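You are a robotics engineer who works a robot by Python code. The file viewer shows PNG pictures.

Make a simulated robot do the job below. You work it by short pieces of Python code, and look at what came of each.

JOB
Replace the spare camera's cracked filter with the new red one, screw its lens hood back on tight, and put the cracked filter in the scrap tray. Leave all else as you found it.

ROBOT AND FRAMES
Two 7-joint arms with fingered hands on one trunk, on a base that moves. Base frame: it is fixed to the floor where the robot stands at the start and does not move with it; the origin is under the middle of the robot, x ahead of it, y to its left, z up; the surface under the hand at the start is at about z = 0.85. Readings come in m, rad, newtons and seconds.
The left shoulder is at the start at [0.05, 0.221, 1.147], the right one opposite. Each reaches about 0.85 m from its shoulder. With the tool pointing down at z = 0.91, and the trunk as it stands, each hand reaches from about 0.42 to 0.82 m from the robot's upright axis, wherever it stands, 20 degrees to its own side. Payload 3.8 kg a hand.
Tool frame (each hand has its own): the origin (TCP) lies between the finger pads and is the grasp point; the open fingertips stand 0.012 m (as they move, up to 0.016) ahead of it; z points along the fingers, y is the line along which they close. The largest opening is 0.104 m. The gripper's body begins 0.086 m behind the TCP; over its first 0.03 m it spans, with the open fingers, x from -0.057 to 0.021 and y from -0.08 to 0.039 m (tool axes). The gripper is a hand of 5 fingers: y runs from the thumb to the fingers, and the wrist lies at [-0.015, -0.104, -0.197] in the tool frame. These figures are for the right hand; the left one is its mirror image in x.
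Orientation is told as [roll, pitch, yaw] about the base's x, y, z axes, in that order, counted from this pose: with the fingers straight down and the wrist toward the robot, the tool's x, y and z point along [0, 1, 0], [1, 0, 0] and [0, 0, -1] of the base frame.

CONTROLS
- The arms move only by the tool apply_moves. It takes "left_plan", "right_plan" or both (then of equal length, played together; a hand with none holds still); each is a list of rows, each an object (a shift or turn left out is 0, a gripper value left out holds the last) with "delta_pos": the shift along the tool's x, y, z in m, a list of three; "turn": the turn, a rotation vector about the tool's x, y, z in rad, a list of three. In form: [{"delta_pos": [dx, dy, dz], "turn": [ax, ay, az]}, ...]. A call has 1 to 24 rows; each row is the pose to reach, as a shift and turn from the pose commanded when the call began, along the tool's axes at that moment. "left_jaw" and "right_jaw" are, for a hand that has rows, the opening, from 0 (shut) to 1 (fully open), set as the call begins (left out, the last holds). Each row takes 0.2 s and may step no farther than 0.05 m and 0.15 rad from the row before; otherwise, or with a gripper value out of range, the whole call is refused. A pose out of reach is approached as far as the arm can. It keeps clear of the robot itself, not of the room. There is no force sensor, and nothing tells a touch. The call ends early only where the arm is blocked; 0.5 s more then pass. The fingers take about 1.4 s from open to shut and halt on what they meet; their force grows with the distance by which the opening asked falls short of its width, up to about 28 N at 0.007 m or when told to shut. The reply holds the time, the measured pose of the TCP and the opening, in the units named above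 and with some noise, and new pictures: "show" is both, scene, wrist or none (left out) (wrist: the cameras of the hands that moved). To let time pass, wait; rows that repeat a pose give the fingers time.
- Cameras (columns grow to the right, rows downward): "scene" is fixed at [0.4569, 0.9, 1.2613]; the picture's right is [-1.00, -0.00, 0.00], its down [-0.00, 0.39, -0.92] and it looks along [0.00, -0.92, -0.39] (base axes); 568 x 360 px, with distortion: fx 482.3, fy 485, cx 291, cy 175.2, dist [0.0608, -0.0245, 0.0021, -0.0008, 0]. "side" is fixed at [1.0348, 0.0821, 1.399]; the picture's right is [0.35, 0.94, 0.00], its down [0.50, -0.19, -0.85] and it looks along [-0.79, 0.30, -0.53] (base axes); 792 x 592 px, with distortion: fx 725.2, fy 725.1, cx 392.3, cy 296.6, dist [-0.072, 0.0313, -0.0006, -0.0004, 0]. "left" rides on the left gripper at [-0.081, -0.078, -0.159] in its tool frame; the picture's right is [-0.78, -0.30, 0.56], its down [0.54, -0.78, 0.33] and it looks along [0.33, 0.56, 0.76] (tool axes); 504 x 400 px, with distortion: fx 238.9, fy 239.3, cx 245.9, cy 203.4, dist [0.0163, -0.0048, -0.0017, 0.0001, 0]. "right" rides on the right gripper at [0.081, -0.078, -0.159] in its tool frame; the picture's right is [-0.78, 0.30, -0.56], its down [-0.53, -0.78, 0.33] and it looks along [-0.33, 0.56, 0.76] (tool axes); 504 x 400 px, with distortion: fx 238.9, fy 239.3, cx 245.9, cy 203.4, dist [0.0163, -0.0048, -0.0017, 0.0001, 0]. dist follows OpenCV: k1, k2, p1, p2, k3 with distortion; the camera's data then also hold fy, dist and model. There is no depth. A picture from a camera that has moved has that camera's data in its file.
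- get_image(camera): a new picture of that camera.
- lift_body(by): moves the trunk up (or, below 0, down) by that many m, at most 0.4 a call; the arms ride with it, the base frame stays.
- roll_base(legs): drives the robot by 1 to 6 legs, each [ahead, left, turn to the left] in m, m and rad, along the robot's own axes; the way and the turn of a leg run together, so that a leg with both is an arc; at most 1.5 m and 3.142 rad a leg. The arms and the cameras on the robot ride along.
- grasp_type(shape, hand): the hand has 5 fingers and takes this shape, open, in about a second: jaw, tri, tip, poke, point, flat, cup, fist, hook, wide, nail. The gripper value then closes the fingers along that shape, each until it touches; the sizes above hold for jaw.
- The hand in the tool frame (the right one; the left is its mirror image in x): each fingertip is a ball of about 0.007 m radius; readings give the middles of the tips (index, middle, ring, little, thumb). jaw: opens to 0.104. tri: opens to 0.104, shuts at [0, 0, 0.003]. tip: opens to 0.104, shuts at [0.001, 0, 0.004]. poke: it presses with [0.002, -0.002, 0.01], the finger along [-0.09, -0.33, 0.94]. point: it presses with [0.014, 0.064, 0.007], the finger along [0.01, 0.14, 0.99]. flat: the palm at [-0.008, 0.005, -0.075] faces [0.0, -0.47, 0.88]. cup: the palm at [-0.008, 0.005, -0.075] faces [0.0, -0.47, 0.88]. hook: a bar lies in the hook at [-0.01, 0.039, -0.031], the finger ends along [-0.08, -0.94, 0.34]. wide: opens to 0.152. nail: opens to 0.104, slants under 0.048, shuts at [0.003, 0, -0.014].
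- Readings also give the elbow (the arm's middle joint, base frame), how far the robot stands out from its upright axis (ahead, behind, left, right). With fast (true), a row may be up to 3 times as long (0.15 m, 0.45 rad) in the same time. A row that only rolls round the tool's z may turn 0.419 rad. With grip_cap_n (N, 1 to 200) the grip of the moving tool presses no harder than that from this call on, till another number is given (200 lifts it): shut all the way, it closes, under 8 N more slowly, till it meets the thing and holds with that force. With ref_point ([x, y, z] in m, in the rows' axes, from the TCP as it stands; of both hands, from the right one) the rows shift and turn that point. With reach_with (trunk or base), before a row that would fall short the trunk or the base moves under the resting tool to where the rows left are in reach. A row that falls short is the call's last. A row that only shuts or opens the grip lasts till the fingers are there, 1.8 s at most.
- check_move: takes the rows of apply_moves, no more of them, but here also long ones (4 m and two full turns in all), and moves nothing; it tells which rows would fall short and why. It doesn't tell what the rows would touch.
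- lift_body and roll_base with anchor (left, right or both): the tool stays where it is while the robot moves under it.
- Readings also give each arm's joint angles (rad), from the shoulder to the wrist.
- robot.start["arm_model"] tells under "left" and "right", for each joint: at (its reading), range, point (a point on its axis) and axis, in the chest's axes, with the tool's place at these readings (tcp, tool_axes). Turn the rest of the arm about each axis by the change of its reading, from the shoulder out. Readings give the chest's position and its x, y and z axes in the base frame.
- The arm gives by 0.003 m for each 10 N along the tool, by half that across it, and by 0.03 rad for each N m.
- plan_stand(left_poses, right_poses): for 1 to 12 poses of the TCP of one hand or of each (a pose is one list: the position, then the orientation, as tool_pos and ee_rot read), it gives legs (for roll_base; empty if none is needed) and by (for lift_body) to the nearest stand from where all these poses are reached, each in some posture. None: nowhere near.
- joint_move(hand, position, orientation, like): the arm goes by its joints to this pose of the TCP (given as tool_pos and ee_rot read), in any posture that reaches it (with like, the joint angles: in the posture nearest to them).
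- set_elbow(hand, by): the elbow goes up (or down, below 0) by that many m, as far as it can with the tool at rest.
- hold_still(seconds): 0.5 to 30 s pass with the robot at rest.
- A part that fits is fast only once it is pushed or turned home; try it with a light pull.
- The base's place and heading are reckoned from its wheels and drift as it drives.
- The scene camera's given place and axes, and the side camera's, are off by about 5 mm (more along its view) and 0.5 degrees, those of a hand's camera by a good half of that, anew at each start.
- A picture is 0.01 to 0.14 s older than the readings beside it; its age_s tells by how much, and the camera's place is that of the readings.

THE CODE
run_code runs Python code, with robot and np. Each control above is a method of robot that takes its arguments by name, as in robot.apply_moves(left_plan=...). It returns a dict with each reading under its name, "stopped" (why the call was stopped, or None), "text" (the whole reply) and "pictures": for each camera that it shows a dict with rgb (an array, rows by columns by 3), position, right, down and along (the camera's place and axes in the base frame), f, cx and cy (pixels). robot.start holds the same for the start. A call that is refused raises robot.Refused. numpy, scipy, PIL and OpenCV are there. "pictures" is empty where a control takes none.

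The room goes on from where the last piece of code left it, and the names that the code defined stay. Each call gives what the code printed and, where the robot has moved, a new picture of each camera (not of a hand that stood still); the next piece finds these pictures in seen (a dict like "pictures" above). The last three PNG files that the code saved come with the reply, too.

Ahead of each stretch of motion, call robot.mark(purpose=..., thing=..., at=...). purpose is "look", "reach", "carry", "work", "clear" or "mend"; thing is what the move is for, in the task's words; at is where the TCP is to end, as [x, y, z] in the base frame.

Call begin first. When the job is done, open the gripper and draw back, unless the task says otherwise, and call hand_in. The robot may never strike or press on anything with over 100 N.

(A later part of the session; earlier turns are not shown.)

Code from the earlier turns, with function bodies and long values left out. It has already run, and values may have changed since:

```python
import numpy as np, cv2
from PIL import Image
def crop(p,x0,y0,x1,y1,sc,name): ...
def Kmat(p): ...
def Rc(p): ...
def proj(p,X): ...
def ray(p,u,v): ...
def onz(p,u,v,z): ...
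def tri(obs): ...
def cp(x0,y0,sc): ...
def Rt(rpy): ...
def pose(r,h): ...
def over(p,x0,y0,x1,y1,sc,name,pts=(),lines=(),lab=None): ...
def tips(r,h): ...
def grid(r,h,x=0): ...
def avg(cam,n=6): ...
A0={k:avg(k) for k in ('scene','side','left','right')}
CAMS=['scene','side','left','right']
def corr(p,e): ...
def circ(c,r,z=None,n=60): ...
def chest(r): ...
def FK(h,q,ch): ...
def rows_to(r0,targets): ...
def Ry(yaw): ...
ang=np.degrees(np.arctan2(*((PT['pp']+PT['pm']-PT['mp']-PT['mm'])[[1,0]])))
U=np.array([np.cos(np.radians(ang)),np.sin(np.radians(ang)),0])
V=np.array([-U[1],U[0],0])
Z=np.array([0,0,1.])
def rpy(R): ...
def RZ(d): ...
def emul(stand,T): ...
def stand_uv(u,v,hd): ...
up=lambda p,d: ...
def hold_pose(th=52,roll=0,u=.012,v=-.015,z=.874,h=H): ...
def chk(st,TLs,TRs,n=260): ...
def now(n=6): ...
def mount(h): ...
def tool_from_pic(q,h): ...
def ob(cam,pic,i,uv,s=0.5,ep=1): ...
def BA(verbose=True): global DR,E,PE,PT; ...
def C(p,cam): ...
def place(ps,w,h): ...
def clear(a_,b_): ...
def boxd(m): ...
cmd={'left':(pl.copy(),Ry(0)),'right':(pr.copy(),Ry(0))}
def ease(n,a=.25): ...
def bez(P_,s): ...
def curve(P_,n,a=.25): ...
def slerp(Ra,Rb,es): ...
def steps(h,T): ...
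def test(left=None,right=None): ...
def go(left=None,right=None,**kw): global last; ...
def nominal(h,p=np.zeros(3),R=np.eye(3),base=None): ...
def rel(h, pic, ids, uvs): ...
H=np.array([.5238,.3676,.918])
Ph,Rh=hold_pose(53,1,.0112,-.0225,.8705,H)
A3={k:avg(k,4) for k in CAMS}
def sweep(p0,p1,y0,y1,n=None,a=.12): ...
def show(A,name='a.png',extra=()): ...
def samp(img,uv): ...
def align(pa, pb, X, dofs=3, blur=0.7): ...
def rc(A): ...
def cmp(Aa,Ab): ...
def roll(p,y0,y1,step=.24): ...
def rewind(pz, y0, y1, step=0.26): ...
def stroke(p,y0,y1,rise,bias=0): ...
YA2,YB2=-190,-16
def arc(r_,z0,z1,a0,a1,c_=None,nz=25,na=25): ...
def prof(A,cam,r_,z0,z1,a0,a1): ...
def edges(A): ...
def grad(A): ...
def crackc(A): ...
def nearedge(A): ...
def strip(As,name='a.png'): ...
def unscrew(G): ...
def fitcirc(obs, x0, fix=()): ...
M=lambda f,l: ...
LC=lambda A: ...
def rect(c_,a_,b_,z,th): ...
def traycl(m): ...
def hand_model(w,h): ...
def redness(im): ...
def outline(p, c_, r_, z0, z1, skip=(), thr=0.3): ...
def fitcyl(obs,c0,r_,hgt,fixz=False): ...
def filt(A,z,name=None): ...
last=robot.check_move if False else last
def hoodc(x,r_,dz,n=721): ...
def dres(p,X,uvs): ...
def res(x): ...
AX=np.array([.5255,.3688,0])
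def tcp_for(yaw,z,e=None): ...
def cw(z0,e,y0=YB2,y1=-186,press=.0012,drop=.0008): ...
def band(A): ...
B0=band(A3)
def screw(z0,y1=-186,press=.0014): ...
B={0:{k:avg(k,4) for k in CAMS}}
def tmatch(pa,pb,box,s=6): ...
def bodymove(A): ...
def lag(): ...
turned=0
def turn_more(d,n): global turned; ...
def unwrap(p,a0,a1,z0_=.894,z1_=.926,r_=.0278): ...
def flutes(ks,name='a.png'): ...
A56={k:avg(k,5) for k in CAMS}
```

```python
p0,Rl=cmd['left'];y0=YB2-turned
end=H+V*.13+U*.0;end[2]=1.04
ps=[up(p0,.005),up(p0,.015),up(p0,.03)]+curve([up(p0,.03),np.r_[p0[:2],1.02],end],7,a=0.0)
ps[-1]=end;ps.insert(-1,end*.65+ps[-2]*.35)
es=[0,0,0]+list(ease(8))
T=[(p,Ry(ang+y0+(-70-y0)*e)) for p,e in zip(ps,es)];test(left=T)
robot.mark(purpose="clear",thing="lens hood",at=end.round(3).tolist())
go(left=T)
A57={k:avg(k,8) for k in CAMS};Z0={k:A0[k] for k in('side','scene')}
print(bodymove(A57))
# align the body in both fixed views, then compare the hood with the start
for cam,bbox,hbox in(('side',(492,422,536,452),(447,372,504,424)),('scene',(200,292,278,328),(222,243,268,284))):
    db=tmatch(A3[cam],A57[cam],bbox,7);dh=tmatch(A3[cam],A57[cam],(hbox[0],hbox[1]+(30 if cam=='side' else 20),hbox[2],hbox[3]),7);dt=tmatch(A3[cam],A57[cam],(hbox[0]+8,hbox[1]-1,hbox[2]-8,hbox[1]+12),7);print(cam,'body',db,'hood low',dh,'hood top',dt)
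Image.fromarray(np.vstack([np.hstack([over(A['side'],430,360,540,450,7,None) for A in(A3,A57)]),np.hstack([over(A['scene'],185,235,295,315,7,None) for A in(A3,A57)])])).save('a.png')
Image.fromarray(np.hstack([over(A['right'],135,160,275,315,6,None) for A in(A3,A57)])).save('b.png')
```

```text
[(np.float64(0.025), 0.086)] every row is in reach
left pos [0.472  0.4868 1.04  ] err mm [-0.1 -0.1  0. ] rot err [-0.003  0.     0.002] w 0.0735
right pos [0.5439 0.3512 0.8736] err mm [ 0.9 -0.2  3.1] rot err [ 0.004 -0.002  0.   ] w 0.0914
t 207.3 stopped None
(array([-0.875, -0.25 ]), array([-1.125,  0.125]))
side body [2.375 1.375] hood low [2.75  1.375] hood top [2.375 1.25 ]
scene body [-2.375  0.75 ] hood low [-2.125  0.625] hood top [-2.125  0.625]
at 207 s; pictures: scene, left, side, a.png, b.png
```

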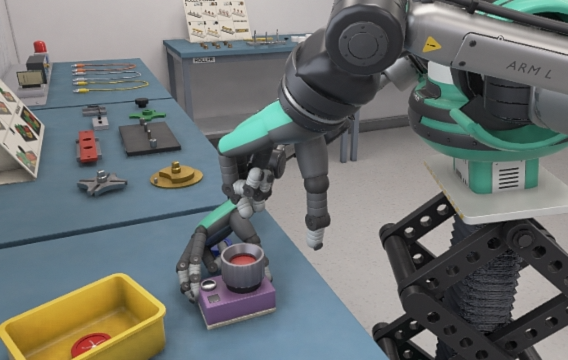

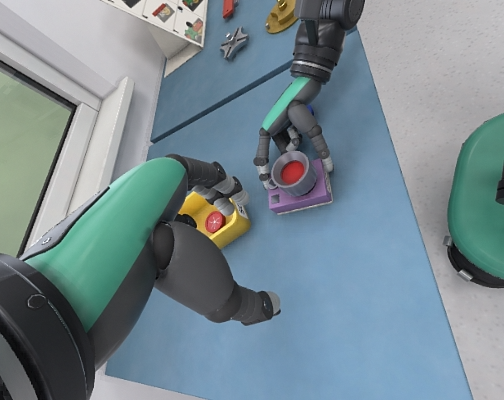

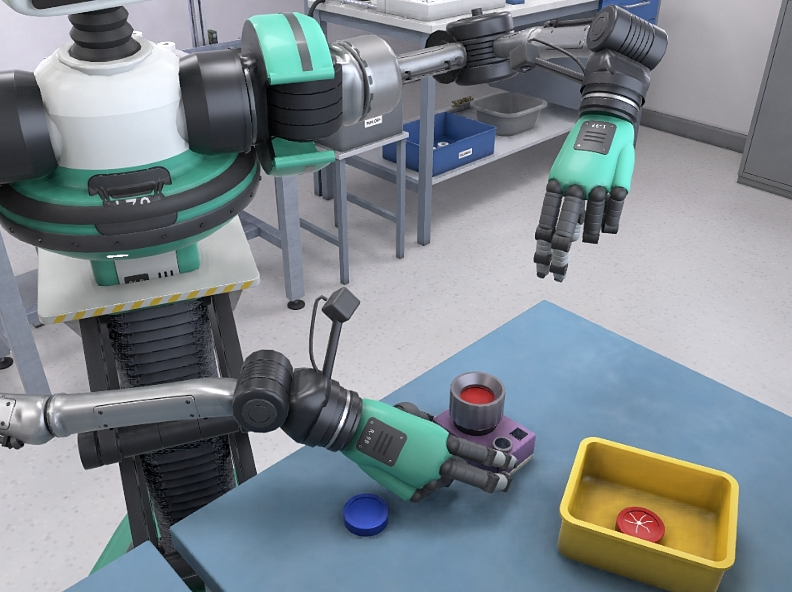

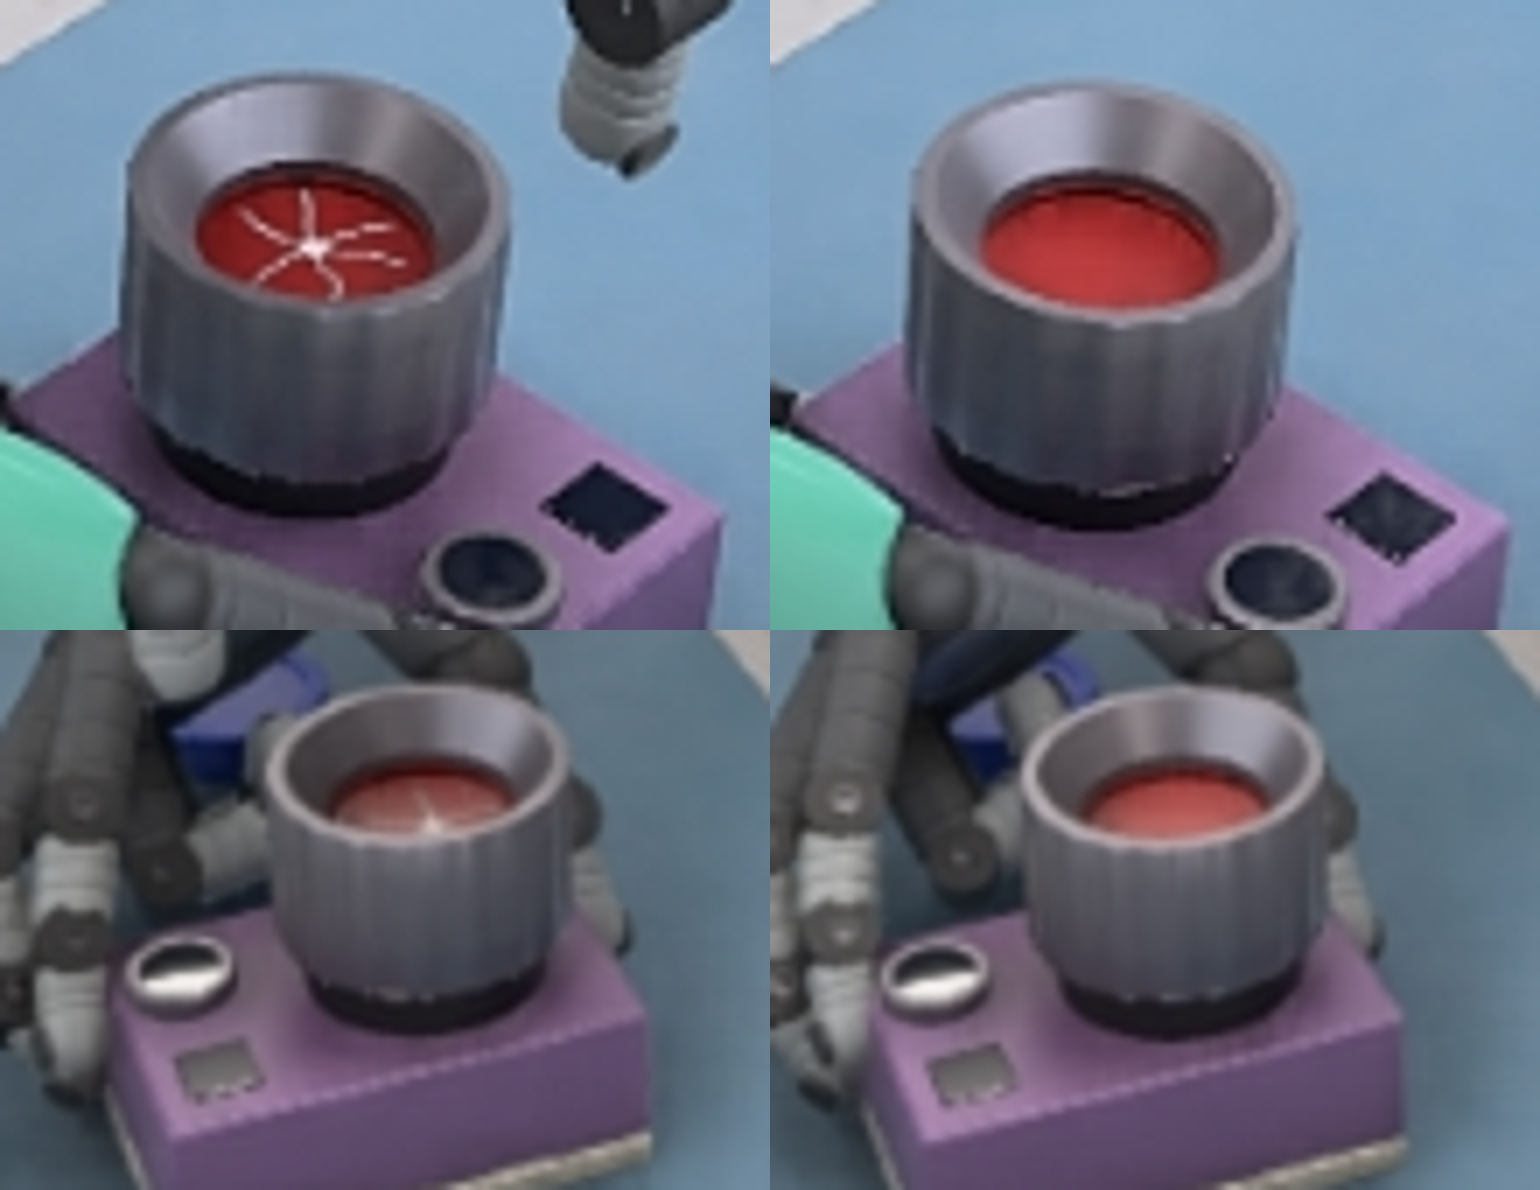

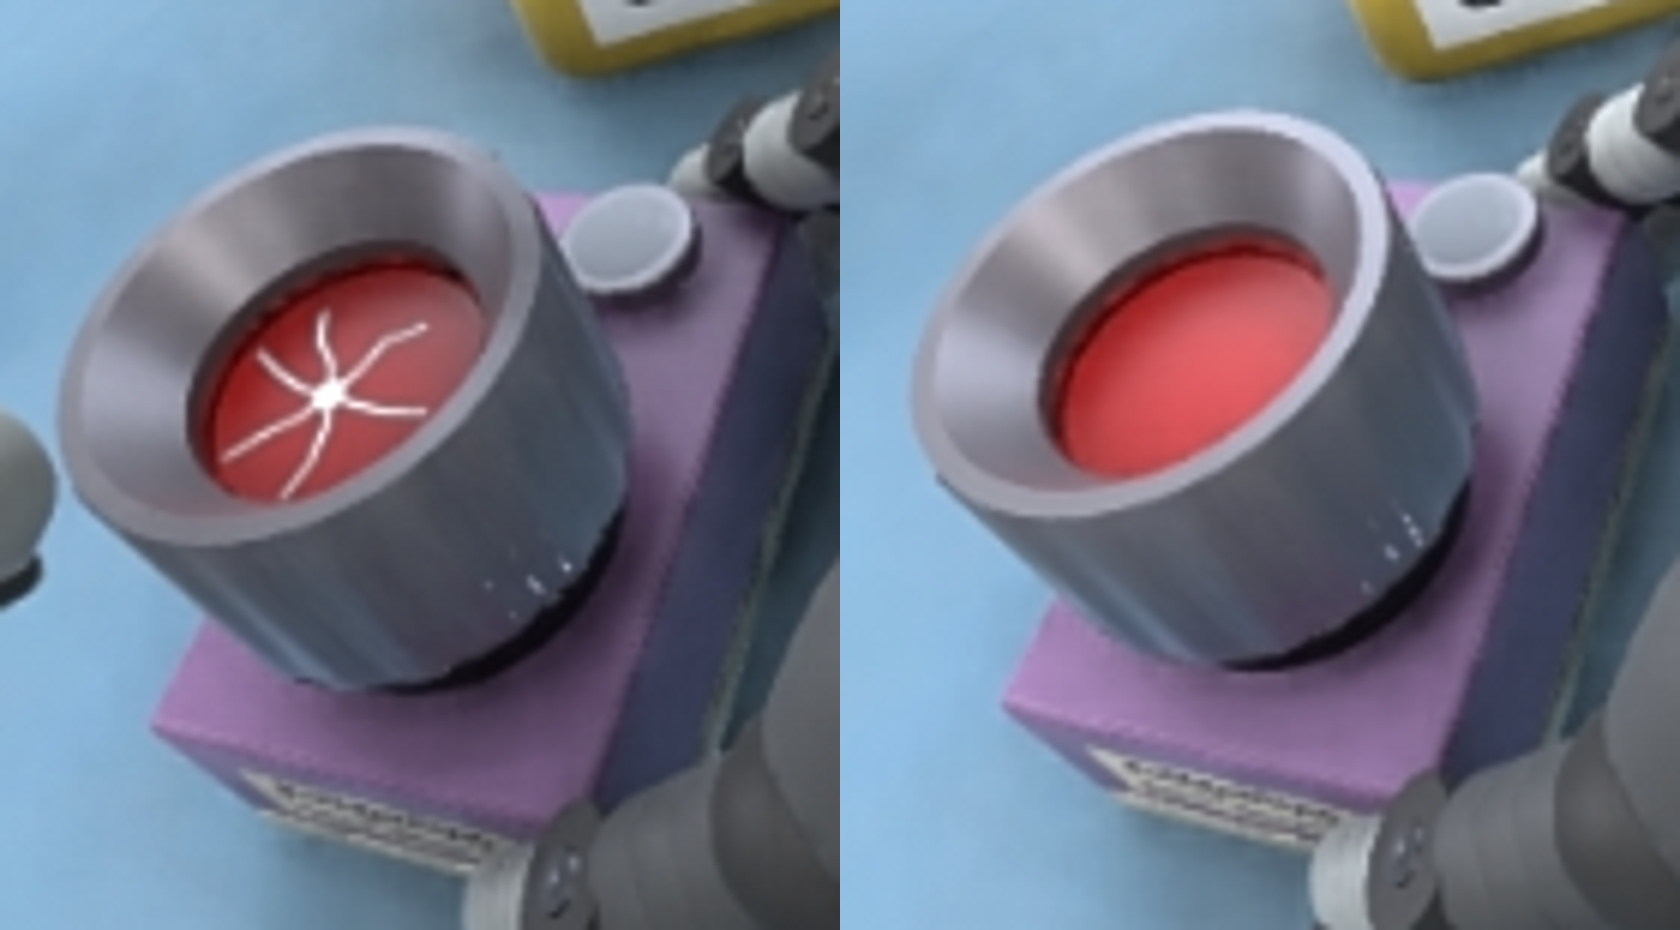

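```python
endR=Ph-Rh[:,2]*.10+Z*.07-U*.02
robot.mark(purpose="clear",thing="spare camera's body",at=endR.round(3).tolist())
go(right=[cmd['right']],right_jaw=1.0)
p1=Ph+U*.002
ps=[p1-Rh[:,2]*d for d in(.005,.014,.028)]+curve([p1-Rh[:,2]*.028,p1-Rh[:,2]*.08,endR],7,a=0)
ps.insert(-1,endR*.65+ps[-2]*.35)
T=[(p,Rh) for p in ps];test(right=T)
go(right=T)
A58={k:avg(k,5) for k in CAMS}
Image.fromarray(np.vstack([np.hstack([over(A['scene'],0,190,300,360,3,None) for A in(A0,A58)])])).save('a.png')
Image.fromarray(np.hstack([over(A['side'],330,350,760,592,2,None) for A in(A0,A58)])).save('b.png')
for nm,cam,box in(('camera','scene',(200,292,278,328)),('tray','scene',(100,272,168,330)),('blue','scene',(205,238,225,252))): print(nm,tmatch(A0[cam],A58[cam],box,7))
```

```text
left pos [0.4722 0.4868 1.0398] err mm [ 0.1 -0.1 -0.2] rot err [-0.003  0.     0.002] w 0.0735
right pos [0.544  0.3516 0.8736] err mm [1.  0.2 3.1] rot err [0.004 0.001 0.002] w 0.1015
t 208.8 stopped None
[(np.float64(0.019), 0.0)] every row is in reach
left pos [0.4721 0.4869 1.0398] err mm [-0.   0.  -0.2] rot err [-0.003  0.     0.002] w 0.0735
right pos [0.5542 0.2692 1.0022] err mm [-1.3 -0.6  1.5] rot err [0.003 0.002 0.002] w 0.0999
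t 211.4 stopped None
camera [-0.125  0.   ]
tray [0. 0.]
blue [0.125 0.125]
at 211 s; pictures: scene, right, side, a.png, b.png
```

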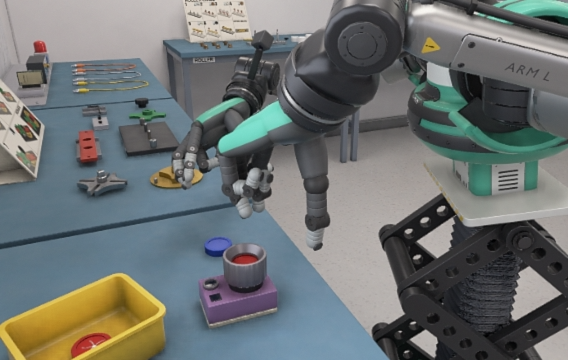

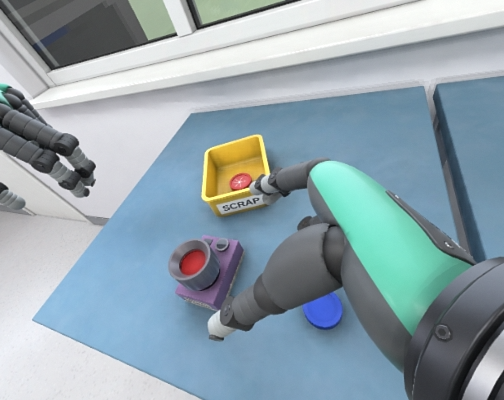

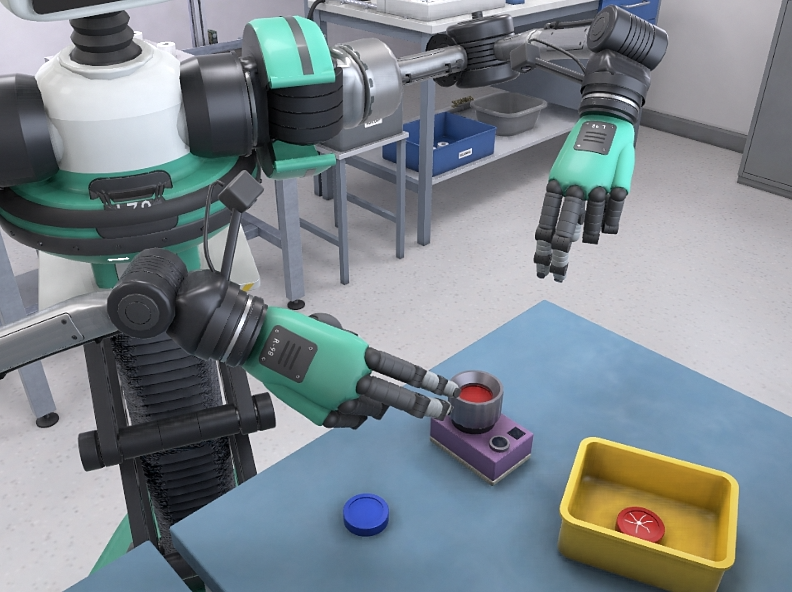

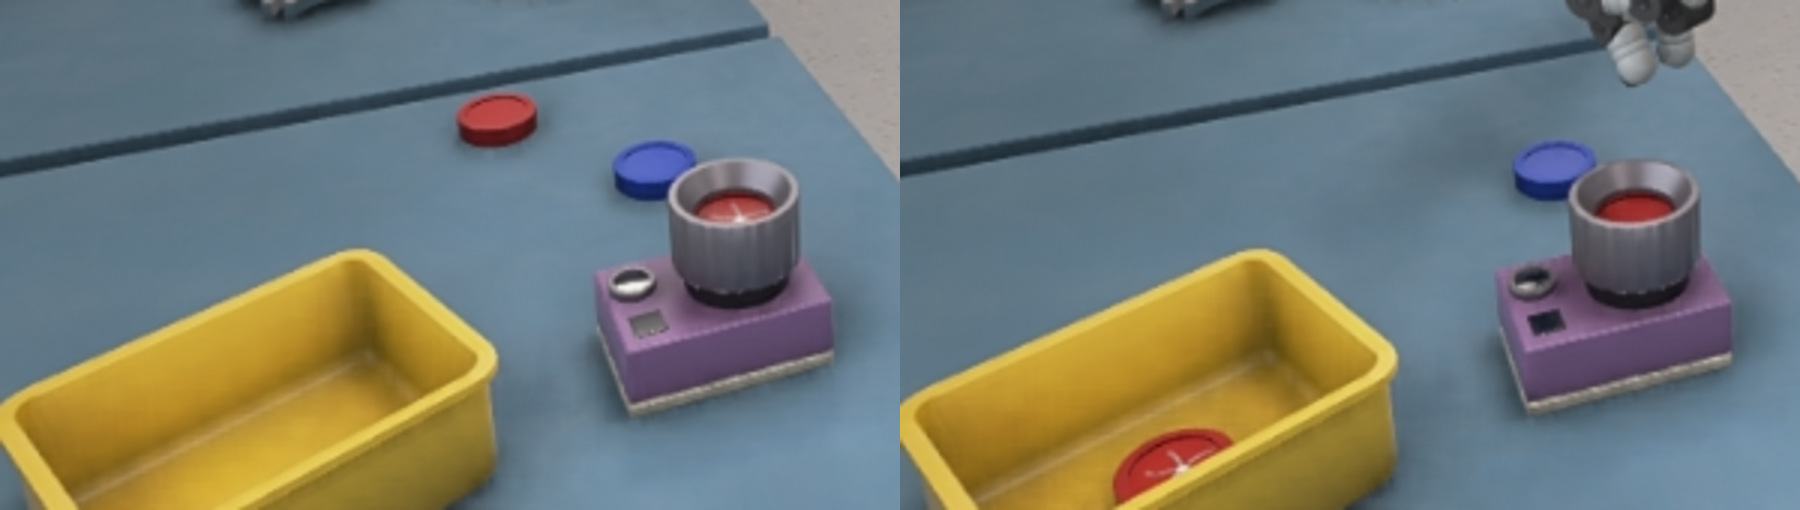

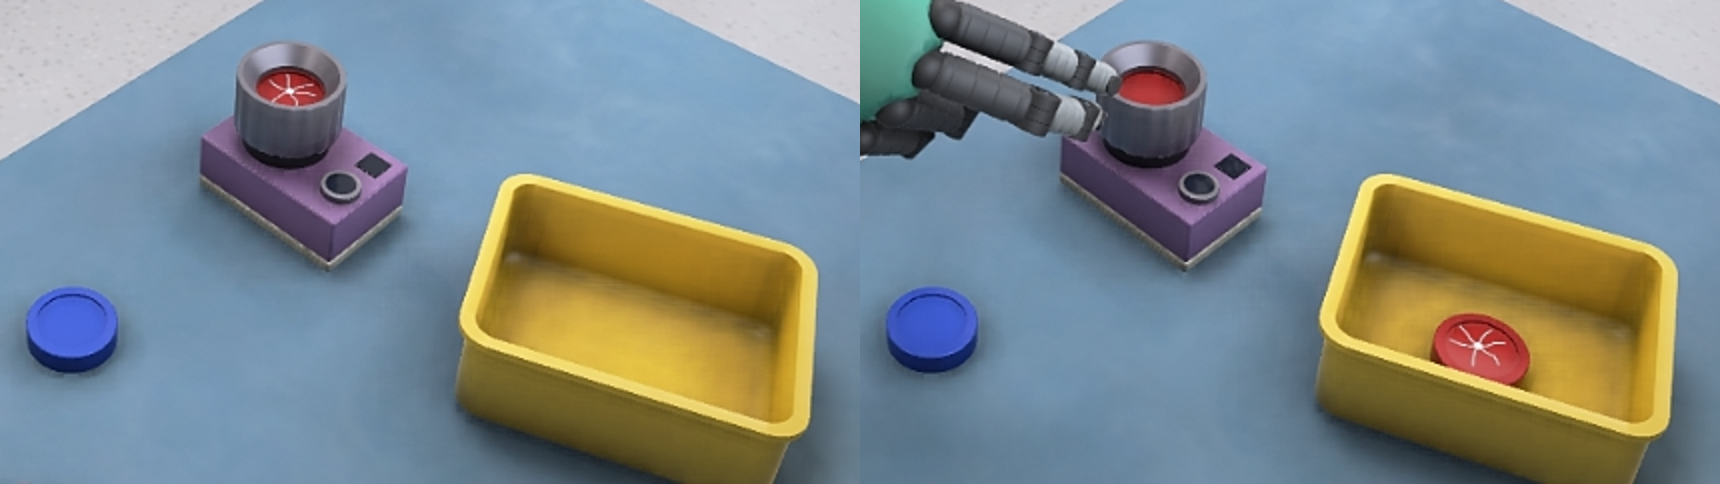

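Request:
hand_in()

```text
Handed in.
```

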